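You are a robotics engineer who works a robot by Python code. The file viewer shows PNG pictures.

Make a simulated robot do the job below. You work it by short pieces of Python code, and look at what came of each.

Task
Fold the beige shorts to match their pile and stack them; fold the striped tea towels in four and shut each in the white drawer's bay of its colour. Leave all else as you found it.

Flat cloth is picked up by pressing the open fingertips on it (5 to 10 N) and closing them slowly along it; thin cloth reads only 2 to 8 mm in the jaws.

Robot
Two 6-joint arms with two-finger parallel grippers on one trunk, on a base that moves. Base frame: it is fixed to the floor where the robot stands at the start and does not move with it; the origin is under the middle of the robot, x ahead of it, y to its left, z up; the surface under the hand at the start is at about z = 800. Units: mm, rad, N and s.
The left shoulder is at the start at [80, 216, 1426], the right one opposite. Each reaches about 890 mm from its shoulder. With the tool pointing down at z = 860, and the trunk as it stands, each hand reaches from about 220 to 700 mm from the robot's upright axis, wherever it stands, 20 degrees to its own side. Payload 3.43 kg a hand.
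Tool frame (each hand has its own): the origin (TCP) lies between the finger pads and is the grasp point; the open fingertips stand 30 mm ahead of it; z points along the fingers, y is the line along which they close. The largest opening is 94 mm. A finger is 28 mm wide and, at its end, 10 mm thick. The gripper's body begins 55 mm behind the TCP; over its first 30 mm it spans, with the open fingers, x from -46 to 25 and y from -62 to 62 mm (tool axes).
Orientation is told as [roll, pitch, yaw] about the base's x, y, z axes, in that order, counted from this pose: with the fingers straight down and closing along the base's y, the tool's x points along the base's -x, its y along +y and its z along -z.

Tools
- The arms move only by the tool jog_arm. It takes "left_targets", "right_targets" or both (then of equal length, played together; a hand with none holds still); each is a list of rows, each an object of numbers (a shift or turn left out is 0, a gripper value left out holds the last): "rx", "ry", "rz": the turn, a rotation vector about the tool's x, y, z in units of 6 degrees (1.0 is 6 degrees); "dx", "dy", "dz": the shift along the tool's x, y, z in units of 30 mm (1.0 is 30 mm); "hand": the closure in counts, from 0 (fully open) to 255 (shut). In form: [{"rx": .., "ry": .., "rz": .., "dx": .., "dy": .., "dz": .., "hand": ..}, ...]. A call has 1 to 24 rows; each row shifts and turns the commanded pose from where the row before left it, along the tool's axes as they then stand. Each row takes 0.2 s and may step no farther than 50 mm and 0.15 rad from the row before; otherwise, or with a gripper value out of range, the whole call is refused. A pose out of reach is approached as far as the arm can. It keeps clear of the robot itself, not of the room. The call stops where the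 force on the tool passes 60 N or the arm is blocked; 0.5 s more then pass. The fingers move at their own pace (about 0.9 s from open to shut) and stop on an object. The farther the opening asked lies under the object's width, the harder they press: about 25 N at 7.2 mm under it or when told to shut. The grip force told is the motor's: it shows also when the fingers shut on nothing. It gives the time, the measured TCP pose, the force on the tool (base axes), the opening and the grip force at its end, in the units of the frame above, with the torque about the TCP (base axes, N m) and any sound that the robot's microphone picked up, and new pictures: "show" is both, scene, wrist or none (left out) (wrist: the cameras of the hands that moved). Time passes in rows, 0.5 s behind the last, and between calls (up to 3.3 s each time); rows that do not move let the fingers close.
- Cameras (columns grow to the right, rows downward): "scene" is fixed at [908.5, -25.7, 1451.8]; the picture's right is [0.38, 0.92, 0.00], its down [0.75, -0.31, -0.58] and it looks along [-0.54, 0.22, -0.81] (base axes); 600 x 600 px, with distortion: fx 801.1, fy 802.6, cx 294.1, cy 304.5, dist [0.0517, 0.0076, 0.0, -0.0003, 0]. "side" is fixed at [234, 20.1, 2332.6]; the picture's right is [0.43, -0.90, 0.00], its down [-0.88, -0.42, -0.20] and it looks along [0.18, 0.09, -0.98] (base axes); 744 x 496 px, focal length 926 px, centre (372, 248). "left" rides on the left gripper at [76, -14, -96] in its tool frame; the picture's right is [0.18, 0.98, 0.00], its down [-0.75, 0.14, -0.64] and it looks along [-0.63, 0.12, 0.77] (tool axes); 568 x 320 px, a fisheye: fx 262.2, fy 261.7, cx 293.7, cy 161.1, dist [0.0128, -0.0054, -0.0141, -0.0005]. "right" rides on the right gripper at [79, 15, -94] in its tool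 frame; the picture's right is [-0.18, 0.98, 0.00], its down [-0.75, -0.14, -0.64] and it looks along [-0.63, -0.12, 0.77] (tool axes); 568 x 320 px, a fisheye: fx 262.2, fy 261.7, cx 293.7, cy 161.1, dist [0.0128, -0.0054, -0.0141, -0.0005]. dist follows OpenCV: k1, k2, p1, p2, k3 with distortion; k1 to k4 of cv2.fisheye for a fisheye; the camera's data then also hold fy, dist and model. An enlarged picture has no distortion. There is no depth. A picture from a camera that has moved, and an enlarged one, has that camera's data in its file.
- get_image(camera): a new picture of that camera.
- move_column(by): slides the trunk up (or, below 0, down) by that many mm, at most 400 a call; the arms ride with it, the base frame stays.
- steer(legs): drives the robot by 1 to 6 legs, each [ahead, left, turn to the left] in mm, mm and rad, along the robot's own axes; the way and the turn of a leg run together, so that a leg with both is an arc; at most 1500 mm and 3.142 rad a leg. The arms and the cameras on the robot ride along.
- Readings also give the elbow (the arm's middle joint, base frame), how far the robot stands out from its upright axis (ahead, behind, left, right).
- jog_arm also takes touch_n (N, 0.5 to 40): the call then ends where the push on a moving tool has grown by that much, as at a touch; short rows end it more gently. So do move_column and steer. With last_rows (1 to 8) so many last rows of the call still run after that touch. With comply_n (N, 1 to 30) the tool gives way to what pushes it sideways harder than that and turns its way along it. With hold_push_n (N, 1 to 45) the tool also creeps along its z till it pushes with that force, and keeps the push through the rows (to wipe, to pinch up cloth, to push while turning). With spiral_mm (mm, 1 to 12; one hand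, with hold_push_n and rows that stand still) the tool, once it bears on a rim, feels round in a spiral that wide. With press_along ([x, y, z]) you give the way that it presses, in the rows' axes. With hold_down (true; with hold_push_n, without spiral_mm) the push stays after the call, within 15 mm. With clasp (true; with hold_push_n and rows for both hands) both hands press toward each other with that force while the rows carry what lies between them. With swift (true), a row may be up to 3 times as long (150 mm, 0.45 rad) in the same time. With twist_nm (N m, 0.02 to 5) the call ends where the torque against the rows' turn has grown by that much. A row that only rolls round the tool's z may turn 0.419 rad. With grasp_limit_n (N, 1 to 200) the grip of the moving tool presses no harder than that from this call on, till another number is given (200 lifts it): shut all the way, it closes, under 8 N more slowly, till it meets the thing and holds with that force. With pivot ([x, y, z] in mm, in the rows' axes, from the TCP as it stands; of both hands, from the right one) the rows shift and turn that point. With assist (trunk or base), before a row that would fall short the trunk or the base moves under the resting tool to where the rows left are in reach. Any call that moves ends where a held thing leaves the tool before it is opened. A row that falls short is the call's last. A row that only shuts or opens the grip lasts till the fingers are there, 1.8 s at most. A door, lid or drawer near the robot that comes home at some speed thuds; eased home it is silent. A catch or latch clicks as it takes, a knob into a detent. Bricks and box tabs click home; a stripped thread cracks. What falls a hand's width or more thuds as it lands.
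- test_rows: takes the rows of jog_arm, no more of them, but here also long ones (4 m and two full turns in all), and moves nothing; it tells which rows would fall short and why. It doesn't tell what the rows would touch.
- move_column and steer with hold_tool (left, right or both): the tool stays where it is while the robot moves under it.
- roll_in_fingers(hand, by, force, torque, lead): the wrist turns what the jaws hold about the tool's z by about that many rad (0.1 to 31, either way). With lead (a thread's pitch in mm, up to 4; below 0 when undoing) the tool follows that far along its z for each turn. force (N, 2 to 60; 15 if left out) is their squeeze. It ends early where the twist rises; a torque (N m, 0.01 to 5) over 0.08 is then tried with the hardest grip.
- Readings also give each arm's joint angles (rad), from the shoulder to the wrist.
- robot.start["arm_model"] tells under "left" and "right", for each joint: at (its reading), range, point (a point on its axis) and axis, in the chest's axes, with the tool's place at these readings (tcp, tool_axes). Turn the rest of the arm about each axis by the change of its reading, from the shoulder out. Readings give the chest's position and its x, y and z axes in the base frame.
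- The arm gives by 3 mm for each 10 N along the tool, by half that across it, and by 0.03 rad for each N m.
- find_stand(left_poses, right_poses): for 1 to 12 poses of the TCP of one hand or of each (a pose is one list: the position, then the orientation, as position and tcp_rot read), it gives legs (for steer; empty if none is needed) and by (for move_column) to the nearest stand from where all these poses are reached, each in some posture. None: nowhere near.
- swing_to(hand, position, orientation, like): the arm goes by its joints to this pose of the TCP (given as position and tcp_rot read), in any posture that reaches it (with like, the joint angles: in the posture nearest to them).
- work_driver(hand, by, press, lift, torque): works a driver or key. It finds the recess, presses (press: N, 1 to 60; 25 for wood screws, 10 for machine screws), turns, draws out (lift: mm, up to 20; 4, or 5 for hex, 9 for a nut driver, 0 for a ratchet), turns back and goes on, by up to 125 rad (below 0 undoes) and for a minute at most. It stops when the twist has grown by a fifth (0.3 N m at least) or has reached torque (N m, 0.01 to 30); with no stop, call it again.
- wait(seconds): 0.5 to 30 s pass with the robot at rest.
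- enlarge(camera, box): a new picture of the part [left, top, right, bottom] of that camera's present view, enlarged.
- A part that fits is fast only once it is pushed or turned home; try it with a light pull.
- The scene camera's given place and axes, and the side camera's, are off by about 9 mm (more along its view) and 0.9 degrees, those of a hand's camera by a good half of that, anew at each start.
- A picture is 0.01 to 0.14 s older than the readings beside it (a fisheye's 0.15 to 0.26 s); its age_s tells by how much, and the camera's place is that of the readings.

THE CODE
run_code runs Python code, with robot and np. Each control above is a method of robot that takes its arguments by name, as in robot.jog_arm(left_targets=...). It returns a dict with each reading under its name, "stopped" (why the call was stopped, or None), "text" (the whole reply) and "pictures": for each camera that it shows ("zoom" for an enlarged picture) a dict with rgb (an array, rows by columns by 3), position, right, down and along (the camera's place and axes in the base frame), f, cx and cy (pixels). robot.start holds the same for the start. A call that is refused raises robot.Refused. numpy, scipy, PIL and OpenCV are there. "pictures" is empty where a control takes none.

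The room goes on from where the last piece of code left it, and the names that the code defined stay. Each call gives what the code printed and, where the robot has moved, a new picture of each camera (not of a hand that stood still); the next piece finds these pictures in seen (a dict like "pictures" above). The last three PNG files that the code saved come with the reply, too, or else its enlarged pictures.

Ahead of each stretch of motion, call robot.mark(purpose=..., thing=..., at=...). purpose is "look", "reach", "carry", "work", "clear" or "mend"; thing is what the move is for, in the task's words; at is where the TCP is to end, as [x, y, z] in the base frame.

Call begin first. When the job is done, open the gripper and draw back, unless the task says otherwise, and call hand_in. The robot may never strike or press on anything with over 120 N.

Request:
begin()

```text
The code runs in /workdir/runs/start0.
time_s: 0.0
left_position: [461.7, 303.5, 968.5]
left_tcp_rot: [0.0, 0.0, 0.0]
left_contact_force: [0.0, 0.0, 0.0]
left_moment: [0.0, 0.0, 0.0]
left_opening: 94.1
left_grip_force: 0.0
left_joint angles: [0.227, 0.143, 0.0, 1.868, 0.0, -2.011, -0.227]
left_elbow: [166.0, 235.0, 1072.0]
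right_position: [528.8, -52.5, 940.5]
right_tcp_rot: [0.0, 0.0, 0.0]
right_contact_force: [0.0, 0.0, 0.0]
right_moment: [0.0, 0.0, 0.0]
right_opening: 94.1
right_grip_force: 0.0
right_joint angles: [-0.349, 0.356, 0.0, 1.478, 0.0, -1.834, 0.349]
right_elbow: [231.0, -161.0, 1099.0]
trunk travel left (down, up): [-757.0, 83.0]
robot x, y, heading: [-2.5, -1.9, -0.001]
stands out: [580.0, 330.0, 370.0, 300.0]
chest position: [0.3, 0.1, 1425.4]
chest axes: [[1.0, 0.0, -0.0002], [0.0, 1.0, -0.0001], [0.0002, 0.0001, 1.0]]
at 0 s; pictures: scene, right, left, side
```

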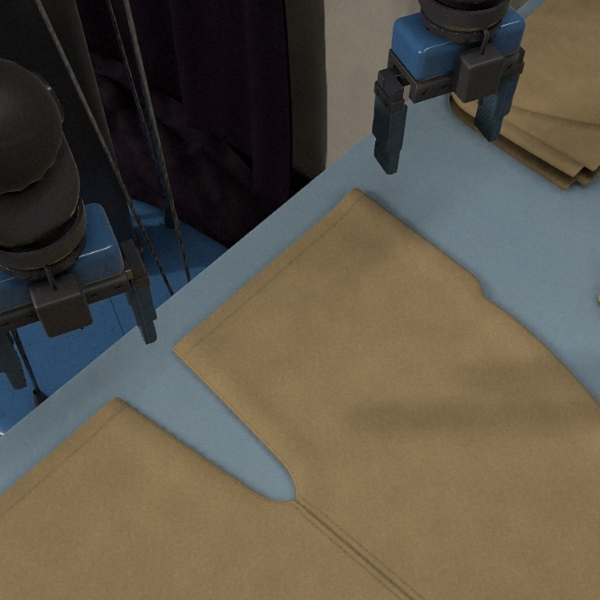

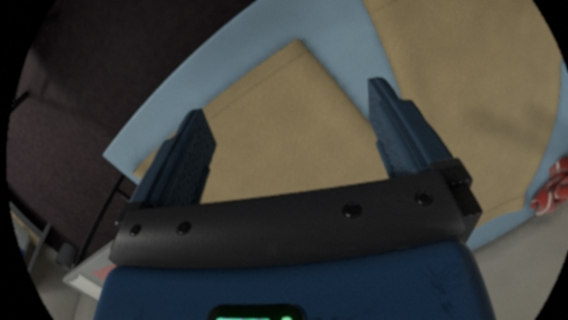

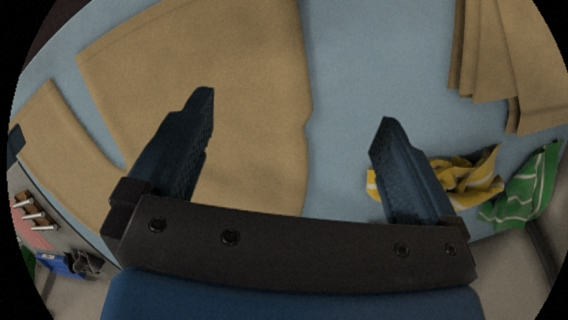

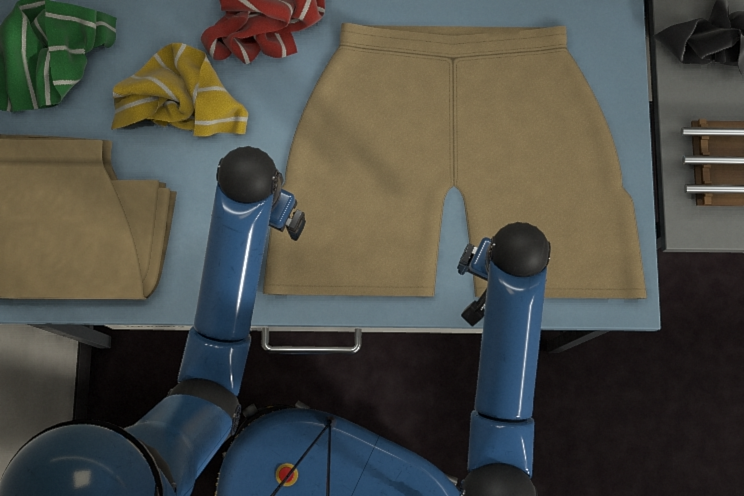

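```python
import json, numpy as np
s=robot.start
for k,v in s.items():
    if k=='pictures':
        for c,p in v.items():
            print(c,{kk:(vv if kk!='rgb' else vv.shape) for kk,vv in p.items()})
    else: print(k,v)
print([m for m in dir(robot) if not m.startswith('_')])
```

```text
stopped None
text time_s: 0.0
left_position: [461.7, 303.5, 968.5]
left_tcp_rot: [0.0, 0.0, 0.0]
left_contact_force: [0.0, 0.0, 0.0]
left_moment: [0.0, 0.0, 0.0]
left_opening: 94.1
left_grip_force: 0.0
left_joint angles: [0.227, 0.143, 0.0, 1.868, 0.0, -2.011, -0.227]
left_elbow: [166.0, 235.0, 1072.0]
right_position: [528.8, -52.5, 940.5]
right_tcp_rot: [0.0, 0.0, 0.0]
right_contact_force: [0.0, 0.0, 0.0]
right_moment: [0.0, 0.0, 0.0]
right_opening: 94.1
right_grip_force: 0.0
right_joint angles: [-0.349, 0.356, 0.0, 1.478, 0.0, -1.834, 0.349]
right_elbow: [231.0, -161.0, 1099.0]
trunk travel left (down, up): [-757.0, 83.0]
robot x, y, heading: [-2.5, -1.9, -0.001]
stands out: [580.0, 330.0, 370.0, 300.0]
chest position: [0.3, 0.1, 1425.4]
chest axes: [[1.0, 0.0, -0.0002], [0.0, 1.0, -0.0001], [0.0002, 0.0001, 1.0]]
time_s 0.0
left_position [461.7, 303.5, 968.5]
left_tcp_rot [0.0, 0.0, 0.0]
left_contact_force [0.0, 0.0, 0.0]
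left_moment [0.0, 0.0, 0.0]
left_opening 94.1
left_grip_force 0.0
left_joint angles [0.227, 0.143, 0.0, 1.868, 0.0, -2.011, -0.227]
left_elbow [166.0, 235.0, 1072.0]
right_position [528.8, -52.5, 940.5]
right_tcp_rot [0.0, 0.0, 0.0]
right_contact_force [0.0, 0.0, 0.0]
right_moment [0.0, 0.0, 0.0]
right_opening 94.1
right_grip_force 0.0
right_joint angles [-0.349, 0.356, 0.0, 1.478, 0.0, -1.834, 0.349]
right_elbow [231.0, -161.0, 1099.0]
trunk travel left (down, up) [-757.0, 83.0]
robot x, y, heading [-2.5, -1.9, -0.001]
stands out [580.0, 330.0, 370.0, 300.0]
chest position [0.3, 0.1, 1425.4]
chest axes [[1.0, 0.0, -0.0002], [0.0, 1.0, -0.0001], [0.0002, 0.0001, 1.0]]
scene {'position': array([ 908.5,  -25.7, 1451.8]), 'right': array([0.3849, 0.923 , 0.    ]), 'down': array([ 0.7492, -0.3124, -0.5841]), 'along': array([-0.5391,  0.2248, -0.8117]), 'f': 801.1, 'cx': 294.1, 'cy': 304.5, 'fy': 802.6, 'dist': array([ 0.0517,  0.0076,  0.    , -0.0003,  0.    ]), 'model': 'radial', 'age_s': 0.068, 'rgb': (600, 600, 3)}
right {'position': array([ 450.9,  -37.1, 1034.8]), 'right': array([1.830e-01, 9.831e-01, 8.000e-04]), 'down': array([ 0.7539, -0.1408,  0.6418]), 'along': array([ 0.631 , -0.1168, -0.7669]), 'f': 262.2, 'cx': 293.7, 'cy': 161.1, 'fy': 261.7, 'dist': array([ 0.0128, -0.0054, -0.0141, -0.0005]), 'model': 'fisheye', 'age_s': 0.205, 'rgb': (320, 568, 3)}
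left {'position': array([ 384.9,  288.8, 1064.7]), 'right': array([-1.847e-01,  9.828e-01,  8.000e-04]), 'down': array([0.7537, 0.1411, 0.642 ]), 'along': array([ 0.6308,  0.1192, -0.7667]), 'f': 262.2, 'cx': 293.7, 'cy': 161.1, 'fy': 261.7, 'dist': array([ 0.0128, -0.0054, -0.0141, -0.0005]), 'model': 'fisheye', 'age_s': 0.236, 'rgb': (320, 568, 3)}
side {'position': array([ 234. ,   20.1, 2332.6]), 'right': array([ 0.43  , -0.9028,  0.    ]), 'down': array([-0.8849, -0.4214, -0.1985]), 'along': array([ 0.1792,  0.0853, -0.9801]), 'f': 925.5, 'cx': 372.0, 'cy': 248.0, 'age_s': 0.107, 'rgb': (496, 744, 3)}
arm_model {'left': {'at': [0.22637, 0.14312, 0.0, 1.86715, -0.00017, -2.0101, -0.22689], 'range': [[-1.8675, 1.8675], [-1.15192, 2.16421], [0.0, 0.0], [0.03491, 2.56563], [-2.86234, 2.86234], [-2.00713, 2.00713], [-3.00197, 3.00197]], 'point': [[79.7, 215.5, 102.1], [79.7, 215.6, 0.2], [94.8, 219.0, -107.4], [165.8, 235.4, -353.2], [270.8, 259.6, -343.4], [461.2, 303.4, -251.5], [461.2, 303.4, -321.5]], 'axis': [[-0.0002, -0.0001, 1.0], [0.2244, -0.9745, 0.0], [0.0, 0.0, 0.0], [0.2244, -0.9745, 0.0], [-0.8818, -0.203, -0.4258], [0.2244, -0.9745, -0.0001], [-0.0005, -0.0002, 1.0]], 'slides': [False, False, False, False, False, False, False], 'tcp': [461.3, 303.4, -456.5], 'tool_axes': [[-1.0, 0.0005, -0.0005], [0.0005, 1.0, 0.0002], [0.0005, 0.0002, -1.0]]}, 'right': {'at': [-0.34854, 0.35605, 0.0, 1.47829, 0.00017, -1.83399, 0.34854], 'range': [[-1.8675, 1.8675], [-1.15192, 2.16421], [0.0, 0.0], [0.03491, 2.56563], [-2.86234, 2.86234], [-2.00713, 2.00713], [-3.00197, 3.00197]], 'point': [[79.7, -215.7, 102.1], [79.7, -215.7, 0.2], [115.3, -202.8, -101.7], [231.1, -160.7, -326.6], [332.4, -123.9, -335.8], [528.3, -52.7, -279.5], [528.3, -52.7, -349.5]], 'axis': [[0.0002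, 0.0001, -1.0], [0.3415, -0.9399, 0.0], [0.0, 0.0, 0.0], [0.3415, -0.9399, 0.0], [0.9074, 0.3297, 0.2606], [0.3416, -0.9399, -0.0002], [0.0003, 0.0003, -1.0]], 'slides': [False, False, False, False, False, False, False], 'tcp': [528.4, -52.6, -484.5], 'tool_axes': [[-1.0, -0.0001, -0.0003], [-0.0001, 1.0, 0.0003], [0.0003, 0.0003, -1.0]]}}
['Refused', 'start']
at 0 s; pictures: none, as the robot has not moved
```

```python
from PIL import Image
import cv2
def save(a,name): Image.fromarray(np.asarray(a).astype(np.uint8)).save(name)
r=robot.enlarge(camera='side',box=[0,100,248,350])
print(r['text']); p=r['pictures']['zoom']; print({k:v for k,v in p.items() if k!='rgb'},p['rgb'].shape)
save(p['rgb'],'z1.png')
r=robot.enlarge(camera='side',box=[0,0,340,170]); p=r['pictures']['zoom'];save(p['rgb'],'z2.png')
r=robot.enlarge(camera='side',box=[0,250,450,496]); p=r['pictures']['zoom'];save(p['rgb'],'z3.png')
```

```text
1.98 times; it has an f, cx and cy of its own
{'position': array([ 234. ,   20.1, 2332.6]), 'right': array([ 0.43  , -0.9028,  0.    ]), 'down': array([-0.8849, -0.4214, -0.1985]), 'along': array([ 0.1792,  0.0853, -0.9801]), 'f': 1836.3, 'cx': 738.0, 'cy': 293.6, 'age_s': 0.107} (496, 744, 3)
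at 0 s; pictures: z1.png, z2.png, z3.png
```

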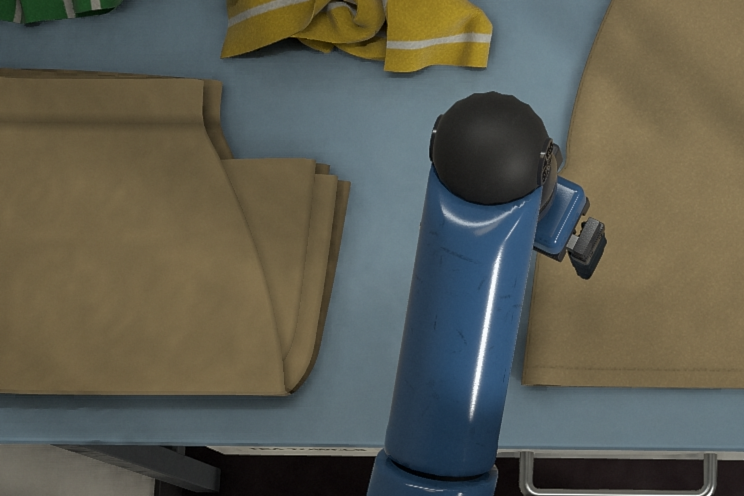

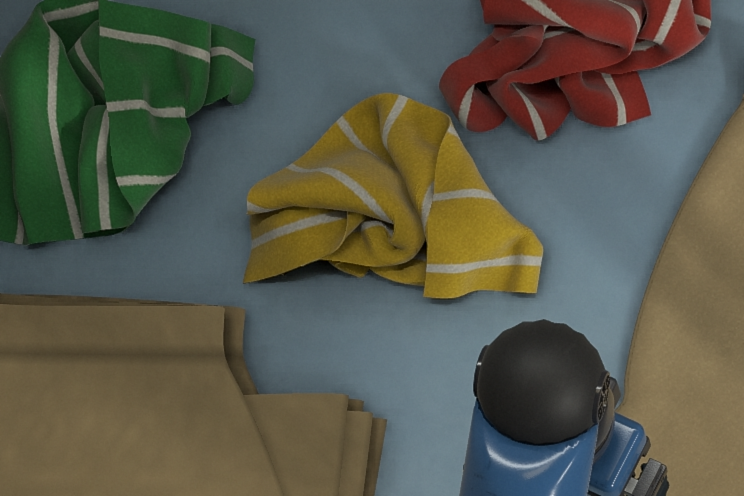

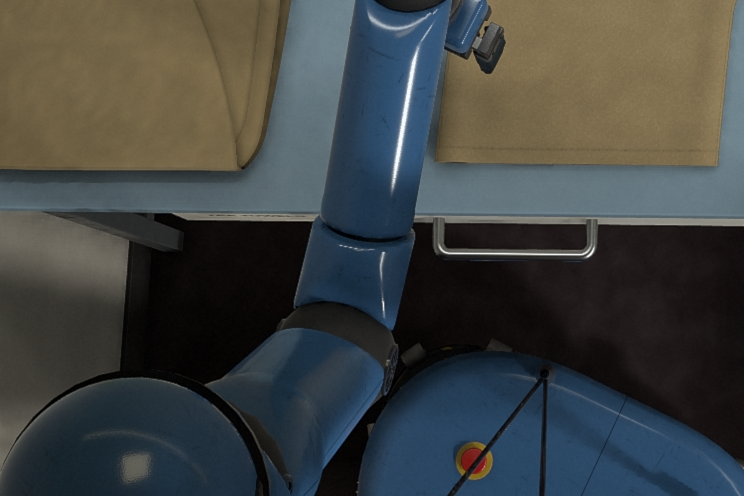

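```python
import numpy as np, cv2
from PIL import Image, ImageDraw
from scipy.spatial.transform import Rotation as Rot
def proj(p,P):
    P=np.asarray(P,float); d=P-np.asarray(p['position'])
    x=d@np.asarray(p['right']); y=d@np.asarray(p['down']); z=d@np.asarray(p['along'])
    f=p['f']; fy=p.get('fy',f); m=p.get('model')
    if m=='fisheye':
        r=np.hypot(x,y)+1e-9; th=np.arctan2(r,z); k=p['dist']
        td=th*(1+k[0]*th**2+k[1]*th**4+k[2]*th**6+k[3]*th**8)
        u=f*td*x/r+p['cx']; v=fy*td*y/r+p['cy']
        u=np.where(th<1.35,u,-1e4)
    else:
        zz=np.where(z>1,z,1e-3); a=x/zz; b=y/zz
        if m=='radial':
            k=p['dist']; r2=a*a+b*b; g=1+k[0]*r2+k[1]*r2**2+k[4]*r2**3
            a,b=a*g+2*k[2]*a*b+k[3]*(r2+2*a*a), b*g+k[2]*(r2+2*b*b)+2*k[3]*a*b
        u=f*a+p['cx']; v=fy*b+p['cy']
    return np.stack([u,v],-1)
def ray(p,uv):
    u,v=uv; f=p['f']; fy=p.get('fy',f); m=p.get('model')
    a=(u-p['cx'])/f; b=(v-p['cy'])/fy
    if m=='fisheye':
        td=np.hypot(a,b)+1e-12; th=td; k=p['dist']
        for _ in range(30): th=td/(1+k[0]*th**2+k[1]*th**4+k[2]*th**6+k[3]*th**8)
        d=np.array([np.sin(th)*a/td,np.sin(th)*b/td,np.cos(th)])
    else:
        if m=='radial':
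            k=p['dist']; a0,b0=a,b
            for _ in range(20):
                r2=a*a+b*b; g=1+k[0]*r2+k[1]*r2**2+k[4]*r2**3
                a=(a0-(2*k[2]*a*b+k[3]*(r2+2*a*a)))/g; b=(b0-(k[2]*(r2+2*b*b)+2*k[3]*a*b))/g
        d=np.array([a,b,1.])
    D=d[0]*np.asarray(p['right'])+d[1]*np.asarray(p['down'])+d[2]*np.asarray(p['along'])
    return D/np.linalg.norm(D)
def hit(p,uv,z=800):
    D=ray(p,uv); o=np.asarray(p['position']); return o+D*(z-o[2])/D[2]
def tri(obs):
    A=np.zeros((3,3)); b=np.zeros(3)
    for p,uv in obs:
        D=ray(p,uv); M=np.eye(3)-np.outer(D,D); A+=M; b+=M@np.asarray(p['position'])
    X=np.linalg.solve(A,b)
    return X,[round(float(np.linalg.norm(np.cross(X-np.asarray(p['position']),ray(p,uv)))),1) for p,uv in obs]
S0=robot.start['pictures']
np.set_printoptions(precision=1,suppress=True)
for uv in [(0,323),(300,327),(660,330),(643,0),(263,293),(434,296),(646,298),(477,297),(343,23),(566,26),(454,186)]:
    print(uv,hit(S0['side'],uv))
print('scene')
for uv in [(356,188),(173,349),(119,398),(296,500),(0,437),(375,133)]:
    print(uv,hit(S0['scene'],uv))
print(tri([(S0['side'],(263,293)),(S0['scene'],(356,188))]))
print(tri([(S0['side'],(434,296)),(S0['scene'],(173,349)),(S0['left'],(76,55))]))
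print(tri([(S0['side'],(454,186)),(S0['scene'],(296,500))]))
print(tri([(S0['scene'],(119,398)),(S0['right'],(302,39)),(S0['left'],(51,79))]))
```

```text
(0, 323) [133.5 657.1 800. ]
(300, 327) [341.9 203.9 800. ]
(660, 330) [ 594.4 -337.8  800. ]
(643, 0) [1130.6  -89.2  800. ]
(263, 293) [366.4 285.1 800. ]
(434, 296) [484.9  24.7 800. ]
(646, 298) [ 634.2 -296.6  800. ]
(477, 297) [514.2 -40.9 800. ]
(343, 23) [860.4 375.4 800. ]
(566, 26) [1025.5   15.4  800. ]
(454, 186) [672.4  73.3 800. ]
scene
(356, 188) [354.5 280.3 800. ]
(173, 349) [479.4  27.  800. ]
(119, 398) [511.3 -35.  800. ]
(296, 500) [665.   77.6 800. ]
(0, 437) [ 508.7 -142.2  800. ]
(375, 133) [282.6 338.8 800. ]
(array([364.2, 279.3, 810.9]), [4.0, 4.0])
(array([481.8,  25.9, 802. ]), [2.9, 1.3, 2.1])
(array([669.3,  74.3, 812.1]), [1.4, 1.4])
(array([510.6, -37.5, 801.6]), [2.9, 4.8, 3.4])
at 0 s; pictures: none, as the robot has not moved
```

```python
TH=np.radians(24.85)
EU=np.array([np.cos(TH),np.sin(TH),0]); EV=np.array([-np.sin(TH),np.cos(TH),0]); EZ=np.array([0,0,1.])
def W(u,v,z): return u*EU+v*EV+z*EZ
def T(P): P=np.asarray(P,float); return np.array([P@EU,P@EV,P[2]])
def ortho(p,u0,u1,v0,v1,z=800,sc=1.0,grid=100,name=None):
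    # picture: up = +u, left = +v
    us=np.arange(u1,u0,-1/sc); vs=np.arange(v1,v0,-1/sc)
    U,V=np.meshgrid(us,vs,indexing='ij')
    P=U[...,None]*EU+V[...,None]*EV+z*EZ
    uv=proj(p,P).astype(np.float32)
    im=cv2.remap(np.ascontiguousarray(p['rgb']),uv[...,0],uv[...,1],cv2.INTER_CUBIC)
    im=im.copy()
    if grid:
        ov=im.copy()
        for u in range(int(np.ceil(u0/grid)*grid),int(u1)+1,grid):
            y=int(round((u1-u)*sc)); cv2.line(ov,(0,y),(im.shape[1],y),(255,255,255),1)
        for v in range(int(np.ceil(v0/grid)*grid),int(v1)+1,grid):
            x=int(round((v1-v)*sc)); cv2.line(ov,(x,0),(x,im.shape[0]),(255,255,255),1)
        im=cv2.addWeighted(im,0.75,ov,0.25,0)
        for u in range(int(np.ceil(u0/grid)*grid),int(u1)+1,grid):
            y=int(round((u1-u)*sc)); cv2.putText(im,str(u),(2,y-2),0,0.4,(255,255,0),1,cv2.LINE_AA)
        for v in range(int(np.ceil(v0/grid)*grid),int(v1)+1,grid):
            x=int(round((v1-v)*sc)); cv2.putText(im,str(v),(x+2,12),0,0.4,(0,255,255),1,cv2.LINE_AA)
    if name: save(im,name)
    return im
ortho(S0['side'],150,1050,-750,650,sc=0.9,name='o1.png')
ortho(S0['left'],150,1300,-750,1100,sc=0.65,name='o2.png')
ortho(S0['right'],150,1300,-1100,750,sc=0.65,name='o3.png');
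print(T(robot.start['left_position']),T(robot.start['right_position']))
```

```text
[546.5  81.4 968.5] [ 457.8 -269.9  940.5]
at 0 s; pictures: o1.png, o2.png, o3.png
```

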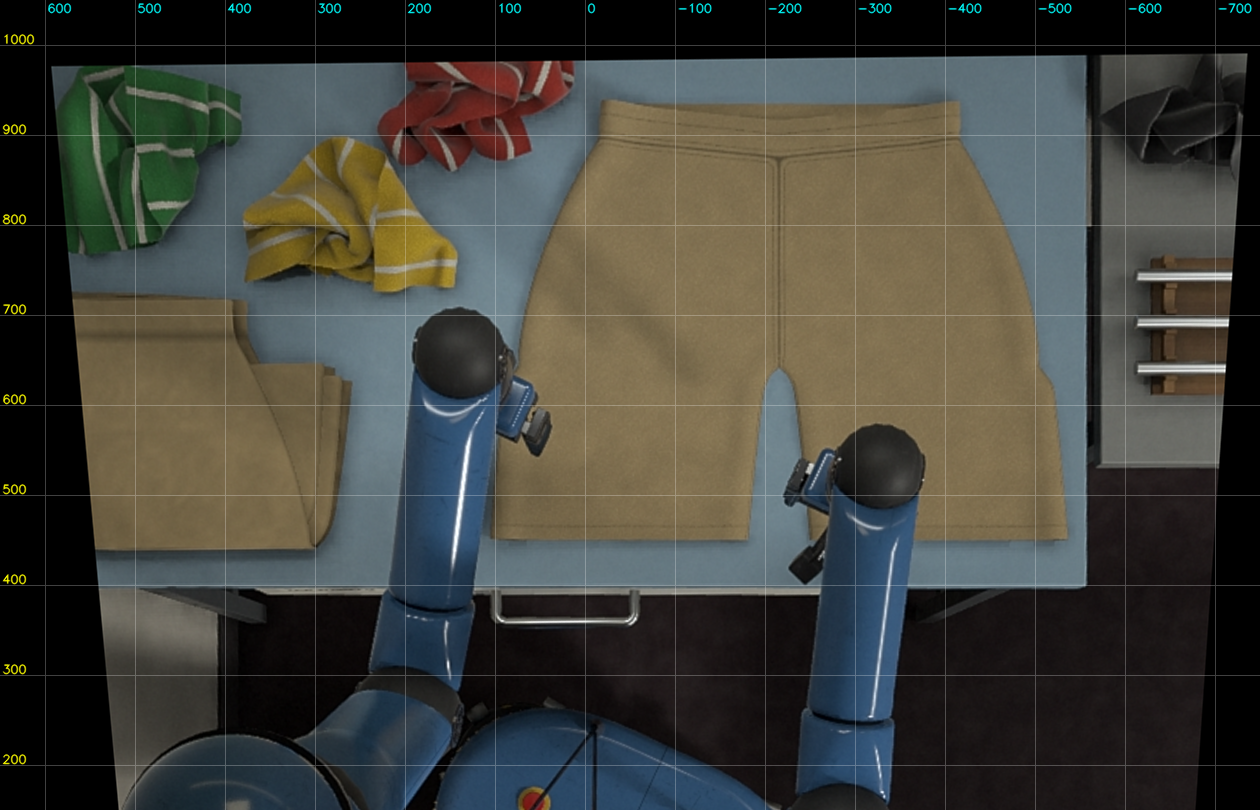

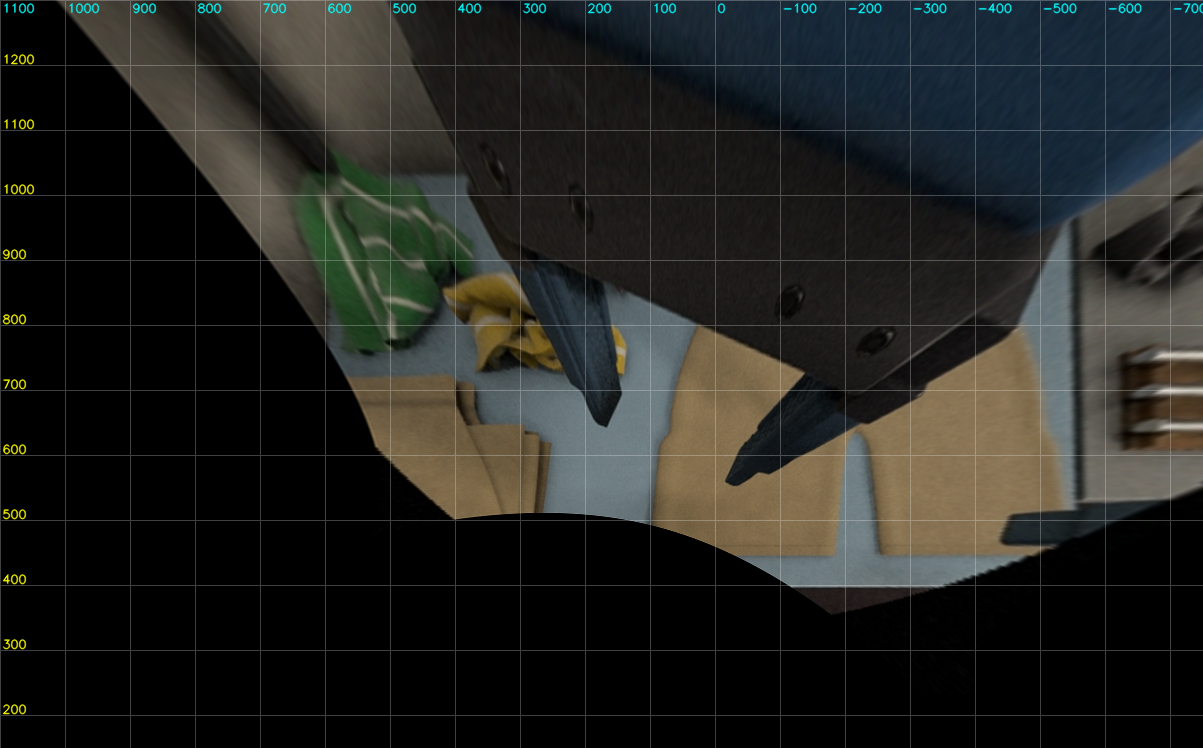

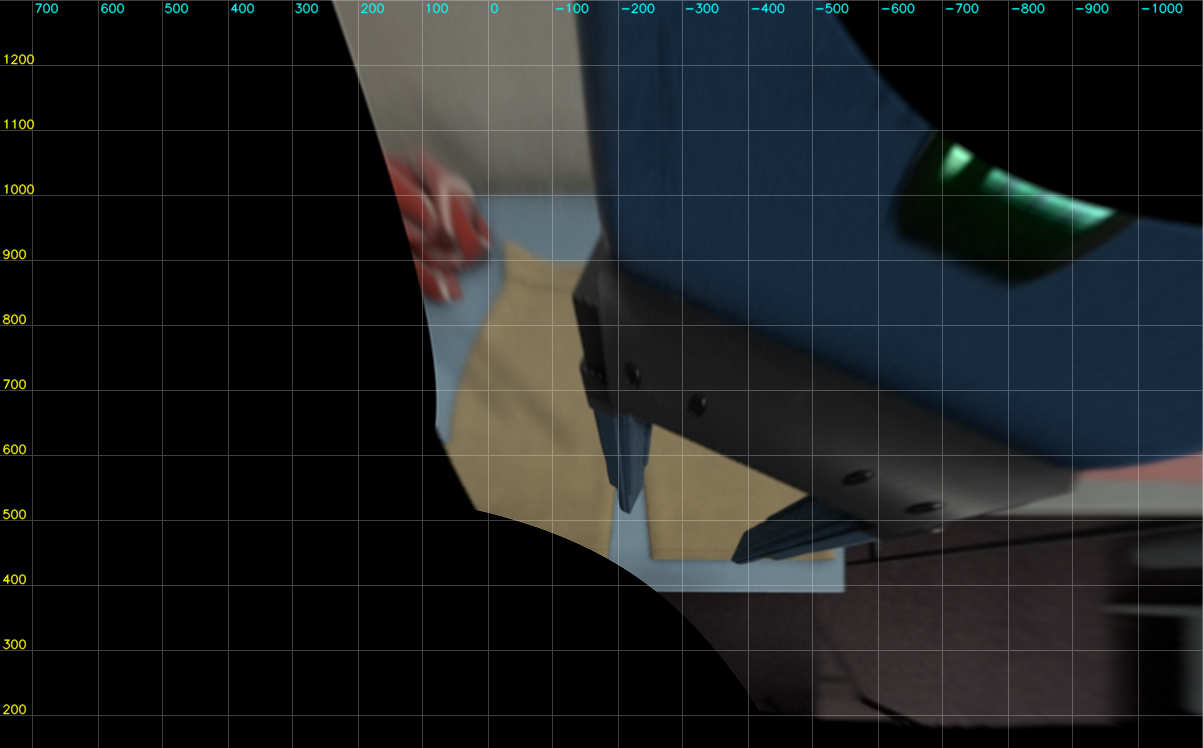

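```python
r=robot.enlarge(camera='side',box=[60,125,200,310]); a=r['pictures']['zoom']['rgb']; save(np.clip((a.astype(float)-20)*1.7,0,255),'z1.png')
r=robot.enlarge(camera='scene',box=[440,0,600,200]); a=r['pictures']['zoom']['rgb']; save(np.clip((a.astype(float)-10)*1.7,0,255),'z2.png')
r=robot.enlarge(camera='left',box=[400,0,568,240]); a=r['pictures']['zoom']['rgb']; save(np.clip((a.astype(float)-10)*1.7,0,255),'z3.png')
```

```text
at 0 s; pictures: z1.png, z2.png, z3.png
```

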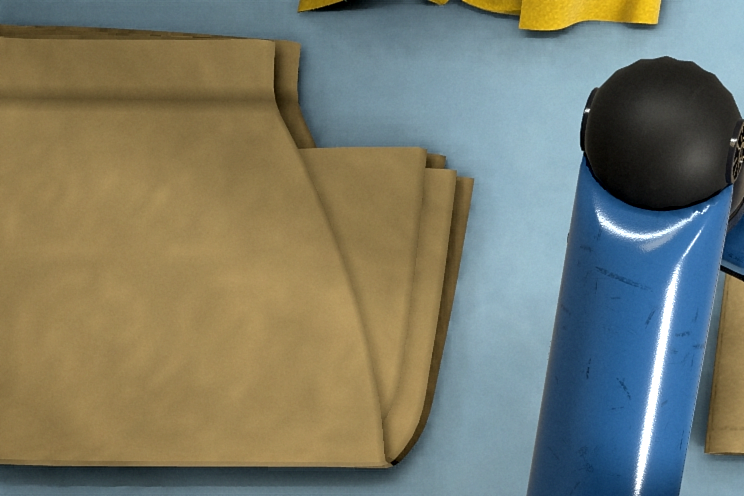

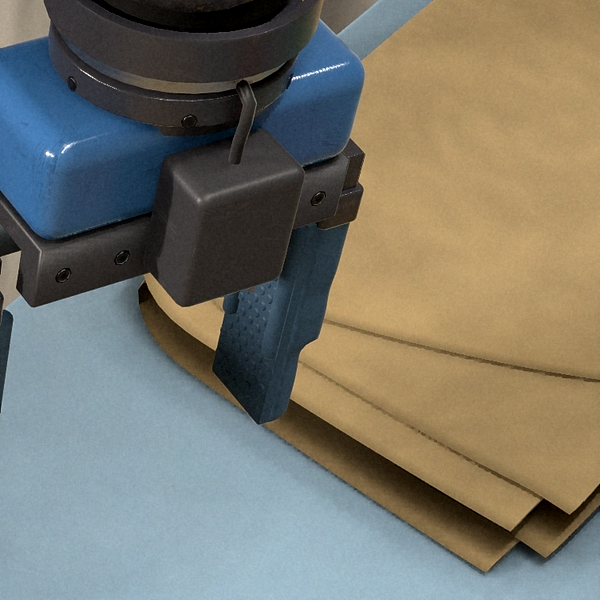

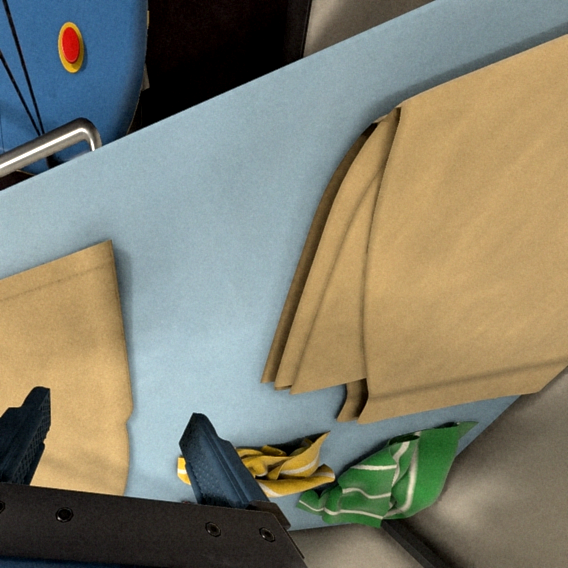

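```python
Z={}
for nm,cam,box in [('a','left',[330,0,568,320]),('b','left',[200,0,568,100]),('c','right',[0,0,280,320])]:
    r=robot.enlarge(camera=cam,box=box); Z[nm]=r['pictures']['zoom']; print(r['text'])
    save(np.clip((Z[nm]['rgb'].astype(float))*1.5,0,255),'z%s.png'%nm)
```

```text
0.50 times; it has an f, cx and cy of its own
0.84 times; it has an f, cx and cy of its own
0.50 times; it has an f, cx and cy of its own
at 0 s; pictures: za.png, zb.png, zc.png
```

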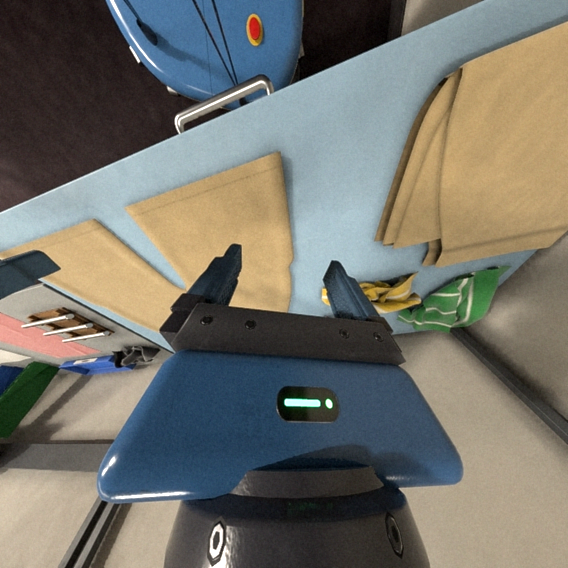

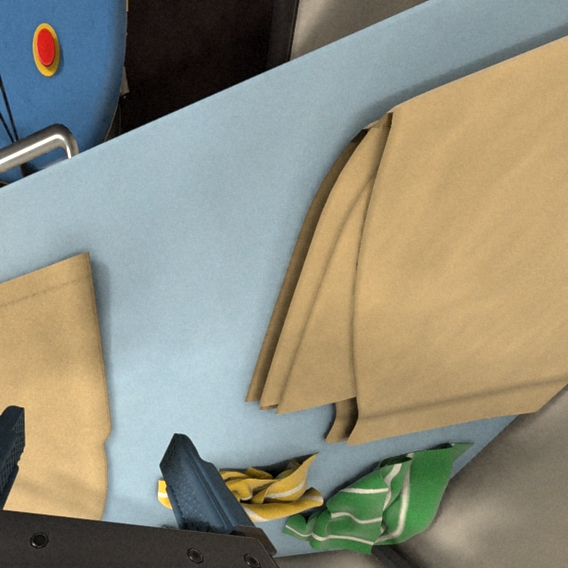

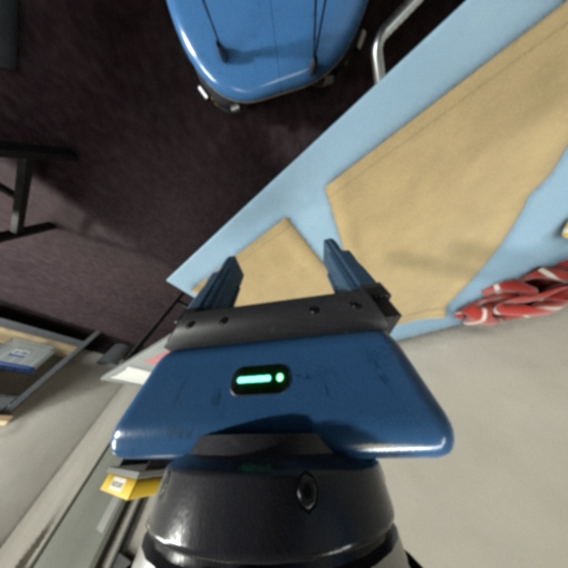

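```python
ortho(Z['a'],150,1150,-650,800,sc=0.85,name='o1.png')
for uv in [(90,345),(87,400),(77,345),(72,420)]:
    print('skirt',uv,T(hit(S0['side'],uv,0)),T(hit(S0['side'],uv,80)))
print('table left edge',[T(hit(Z['b'],uv)) for uv in [(520,416),(470,455),(440,500)]])
print('pile corners z830',[T(hit(Z['b'],uv,830)) for uv in [(533,412),(349,444),(393,111)]])
print('handle',[ (T(X[0]),X[1]) for X in [tri([(S0['side'],(266,348)),(Z['a'],(266,78))]),tri([(S0['side'],(358,348)),(Z['a'],(179,118)),(Z['c'],(378,44))])]])
X=tri([(S0['side'],(287,474)),(Z['a'],(254,28))]); print('button',X)
X=tri([(S0['side'],(107,141)),(Z['b'],(349,444))]); print('pile waist corner',T(X[0]),X[1])
X=tri([(S0['side'],(143,299)),(Z['b'],(393,111))]); print('pile fold corner',T(X[0]),X[1])
X=tri([(S0['side'],(159,181)),(Z['b'],(279,413))]); print('pile hem corner',T(X[0]),X[1])
X=tri([(S0['side'],(176,191)),(Z['b'],(246,401))]); print('pile low hem corner',T(X[0]),X[1])
r=robot.enlarge(camera='left',box=[480,0,568,60]); Z['d']=r['pictures']['zoom']; save(np.clip((Z['d']['rgb'].astype(float))*1.5,0,255),'zd.png')
r=robot.enlarge(camera='left',box=[0,0,200,80]); Z['e']=r['pictures']['zoom']; save(np.clip((Z['e']['rgb'].astype(float))*1.5,0,255),'ze.png')
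```

```text
skirt (90, 345) [436.2 632.3   0. ] [428.8 607.8  80. ]
skirt (87, 400) [299.5 630.    0. ] [296.8 605.6  80. ]
skirt (77, 345) [435.9 665.    0. ] [428.5 639.4  80. ]
skirt (72, 420) [250.2 663.6   0. ] [249.2 638.1  80. ]
table left edge [array([727.8, 600.9, 800. ]), array([788. , 588.4, 800. ]), array([894.1, 615.7, 800. ])]
pile corners z830 [array([696.1, 553.8, 830. ]), array([693.9, 372.2, 830. ]), array([436.5, 289.1, 830. ])]
handle [(array([366.3, 102.5, 740.1]), [1.1, 1.1]), (array([363.5, -53.9, 717.5]), [6.2, 4.5, 3.2])]
button (array([ 84.3, 147.5, 298.7]), [2.2, 2.2])
pile waist corner [704.6 379.1 822.4] [3.9, 3.9]
pile fold corner [436.  299.5 818.3] [1.6, 1.6]
pile hem corner [639.3 287.4 813.4] [1.7, 1.7]
pile low hem corner [630.7 264.3 782. ] [1.3, 1.3]
at 0 s; pictures: o1.png, zd.png, ze.png
```

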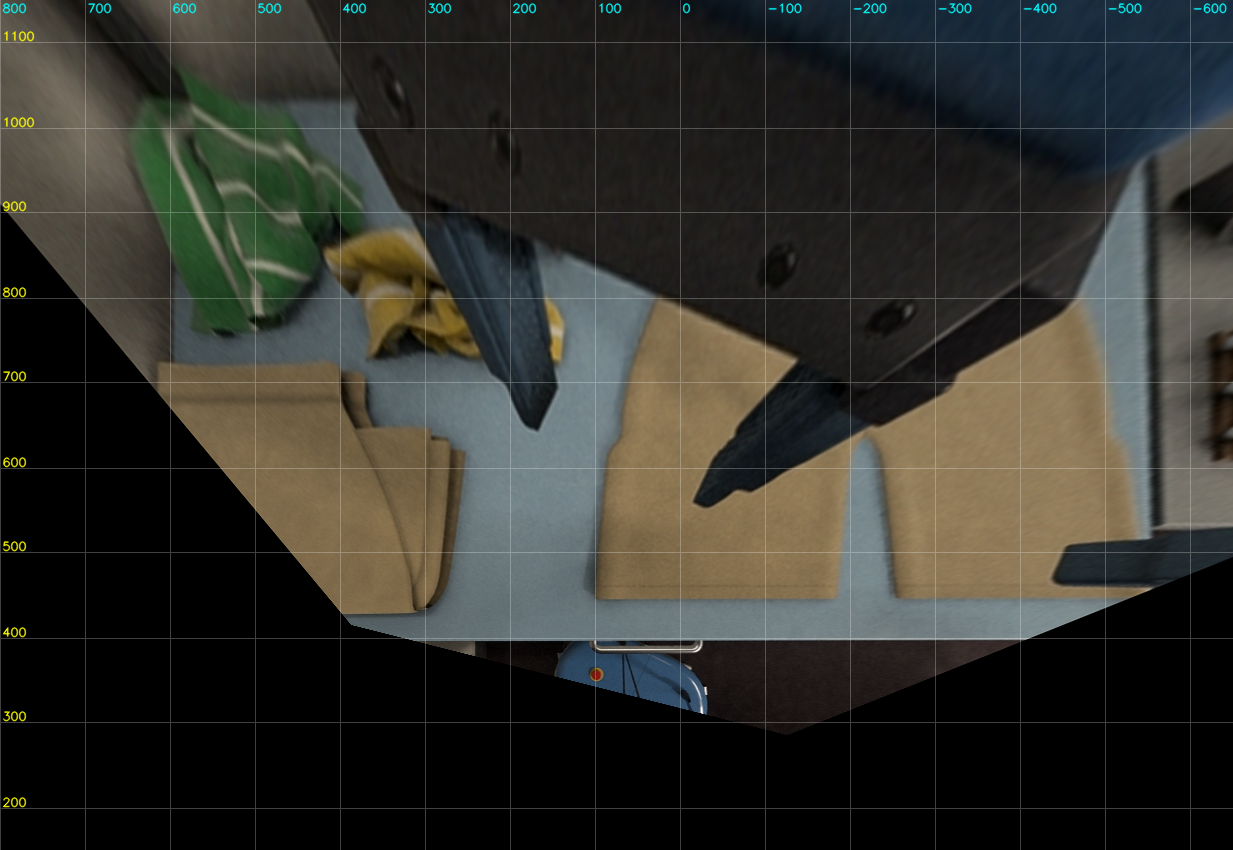

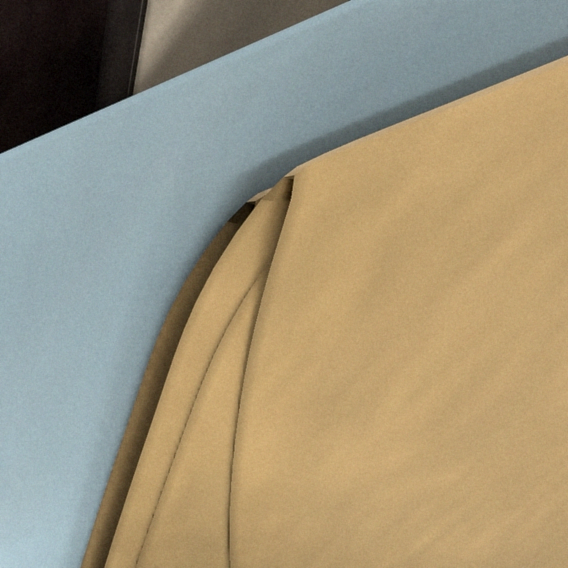

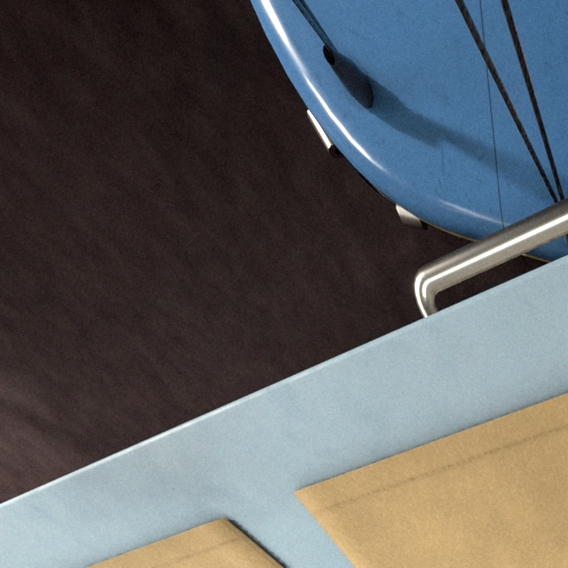

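```python
r=robot.enlarge(camera='scene',box=[0,0,380,440]); Z['s']=r['pictures']['zoom']; save(np.clip(255*(Z['s']['rgb']/255.)**0.55,0,255),'z1.png')
im1=ortho(S0['side'],-200,500,-500,700,z=300,sc=0.9)
im2=ortho(Z['c'],-200,500,-500,700,z=300,sc=0.9)
save(255*(im1/255.)**0.6,'o1.png'); save(255*(im2/255.)**0.6,'o2.png')
```

```text
at 0 s; pictures: z1.png, o1.png, o2.png
```

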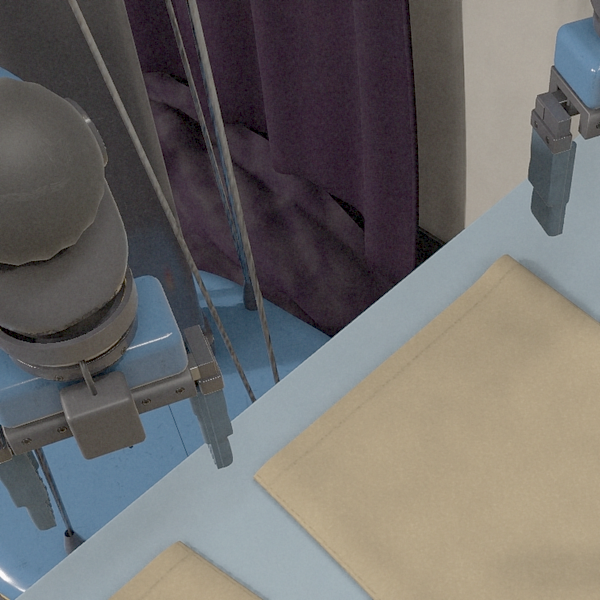

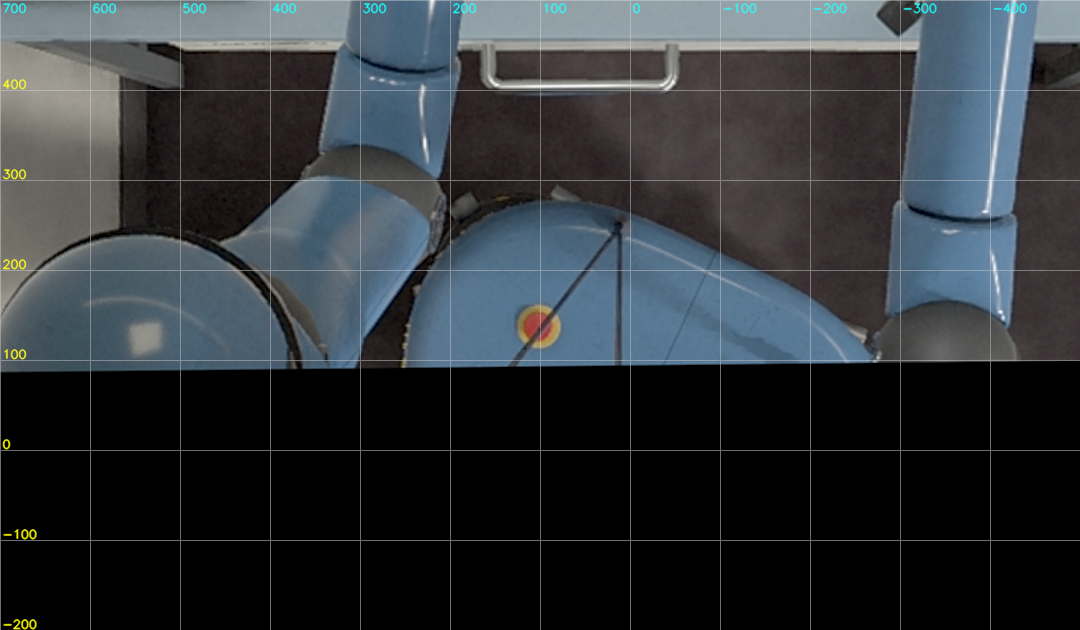

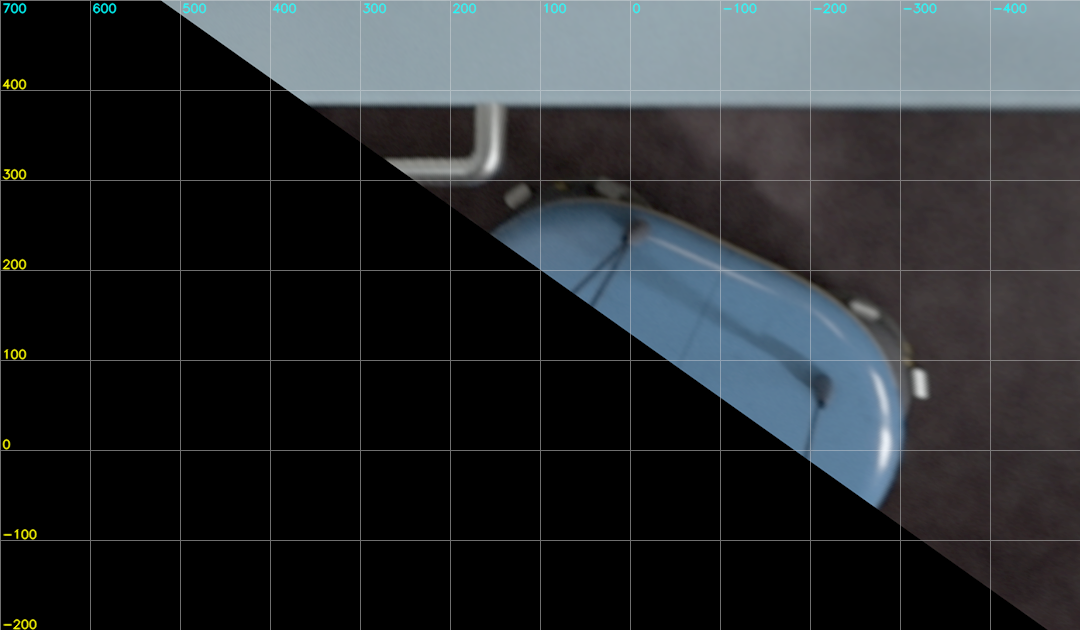

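```python
AM=robot.start['arm_model']
R0=np.diag([-1.,1,-1])
def rotv(v): return Rot.from_rotvec(np.asarray(v,float)).as_matrix()
def Rz(a): return rotv([0,0,a])
def rpy2R(r): return Rot.from_euler('xyz',r).as_matrix()@R0
def R2rpy(R): return Rot.from_matrix(R@R0.T).as_euler('xyz')
def rod(a,t):
    K=np.array([[0,-a[2],a[1]],[a[2],0,-a[0]],[-a[1],a[0],0]]); return np.eye(3)+np.sin(t)*K+(1-np.cos(t))*K@K
JI=[0,1,3,4,5,6]
MOD={}
for h in ('left','right'):
    m=AM[h]; ax=np.array(m['axis']); n=np.linalg.norm(ax,axis=1); n[2]=1
    ta=np.array(m['tool_axes']).T; U_,_,V_=np.linalg.svd(ta)
    MOD[h]=dict(at=np.array(m['at']),ax=ax/n[:,None],pt=np.array(m['point']),tcp=np.array(m['tcp']),R=U_@V_,rng=np.array(m['range']))
def fk(h,q):
    m=MOD[h]; R=np.eye(3); t=np.zeros(3); axs=[];pts=[]
    for i in JI:
        a=R@m['ax'][i]; p=R@m['pt'][i]+t; axs.append(a); pts.append(p)
        Ri=rod(a,q[i]-m['at'][i]); R=Ri@R; t=Ri@(t-p)+p
    return R@m['tcp']+t,R@m['R'],np.array(axs),np.array(pts)
def ik(h,P,R,q0,it=60):
    q=np.array(q0,float); m=MOD[h]
    for _ in range(it):
        p,Rc,axs,pts=fk(h,q)
        e=np.r_[P-p,200*Rot.from_matrix(R@Rc.T).as_rotvec()]
        if np.linalg.norm(e)<0.05: break
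        J=np.vstack([np.cross(axs,p-pts).T,200*axs.T])
        dq=np.linalg.solve(J.T@J+25*np.eye(6),J.T@e); s=np.abs(dq).max()
        if s>0.4: dq*=0.4/s
        q[JI]+=dq; q[3]=max(q[3],0.25)
    p,Rc,axs,pts=fk(h,q)
    err=np.linalg.norm(np.r_[P-p,200*Rot.from_matrix(R@Rc.T).as_rotvec()])
    marg=np.minimum(q-m['rng'][:,0],m['rng'][:,1]-q)[JI]
    return q,err,marg
# stand = (u,v,heading rel. table, H)
def chest(st): return W(st[0],st[1],st[3]),Rz(TH+st[2])
RT=Rz(TH)
def ori(yaw=0,fwd=0,side=0):
    # table axes, degrees: yaw about z, then fingers lean toward +u (fwd) and toward +v (side)
    return RT@rotv([np.radians(side),0,0])@rotv([0,-np.radians(fwd),0])@Rz(np.radians(yaw))@R0
def caps(h,q,c):
    p,R,axs,pts=fk(h,q); f=lambda x:c[1]@x+c[0]
    sh,el,fo,wr=pts[1],pts[2],pts[3],pts[4]
    cam=p+R@np.array([78,-14 if h=='left' else 15,-98])
    L=[(sh,el,52),(el,fo,48),(fo,wr,40),(wr,p-R[:,2]*100,44),(p+R@np.array([-8,-35,-78]),p+R@np.array([-8,35,-78]),40),(cam,cam,28),(p+R@np.array([0,0,-50]),p+R@np.array([0,0,15]),28)]
    return [(f(a),f(b),r) for a,b,r in L]
def segd(a,b,c,d):
    u=b-a;v=d-c;w=a-c;A=u@u;B=u@v;C=v@v;D=u@w;E=v@w
    if A<1e-6 and C<1e-6: return np.linalg.norm(w)
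    if A<1e-6: s=0;t=np.clip(E/C,0,1)
    elif C<1e-6: t=0;s=np.clip(-D/A,0,1)
    else:
        den=A*C-B*B; s=np.clip((B*E-C*D)/den,0,1) if den>1e-6 else 0
        t=(B*s+E)/C
        if t<0: t=0;s=np.clip(-D/A,0,1)
        elif t>1: t=1;s=np.clip((B-D)/A,0,1)
    return np.linalg.norm(w+s*u-t*v)
def clear(cl,cr): return min(segd(a,b,c,d)-r1-r2 for a,b,r1 in cl for c,d,r2 in cr)
def solve(h,P,R,st,q0=None):
    c=chest(st) if len(st)==4 else st
    Pl=c[1].T@(P-c[0]); Rl=c[1].T@R
    if q0 is None:
        q0=MOD[h]['at'].copy(); s=MOD[h]['pt'][1]; w=Pl-205*Rl[:,2]
        a=np.arctan2(w[1]-s[1],w[0]-s[0]); sg=1 if h=='left' else -1
        q0[0]=sg*a; q0[1]=0.5;q0[3]=1.2;q0[5]=-1.6
        yw=np.arctan2(-Rl[0,1],Rl[1,1]); q0[6]=(yw-a+np.pi)%(2*np.pi)-np.pi
    q,err,marg=ik(h,Pl,Rl,q0)
    return q,err,marg,caps(h,q,c)
st0=(0,0,-TH,1425.4)
for h in ('left','right'):
    q,e,m,cp=solve(h,np.array(robot.start[h+'_position']),R0,st0); print(np.round(q,3).tolist(),e)
print('curtain',[T(hit(S0['scene'],uv,z)) for uv,z in [((250,218),30),((175,108),30),((292,190),30),((325,165),80)]])
```

```text
[0.226, 0.144, 0.0, 1.865, -0.0, -2.009, -0.226] 0.03892333759373377
[-0.349, 0.357, 0.0, 1.475, -0.0, -1.832, 0.349] 0.007873802772467747
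curtain [array([-125. ,  464.2,   30. ]), array([-540.7,  606.8,   30. ]), array([-113.2,  598.2,   30. ]), array([-77.7, 677.1,  80. ])]
at 0 s; pictures: none, as the robot has not moved
```

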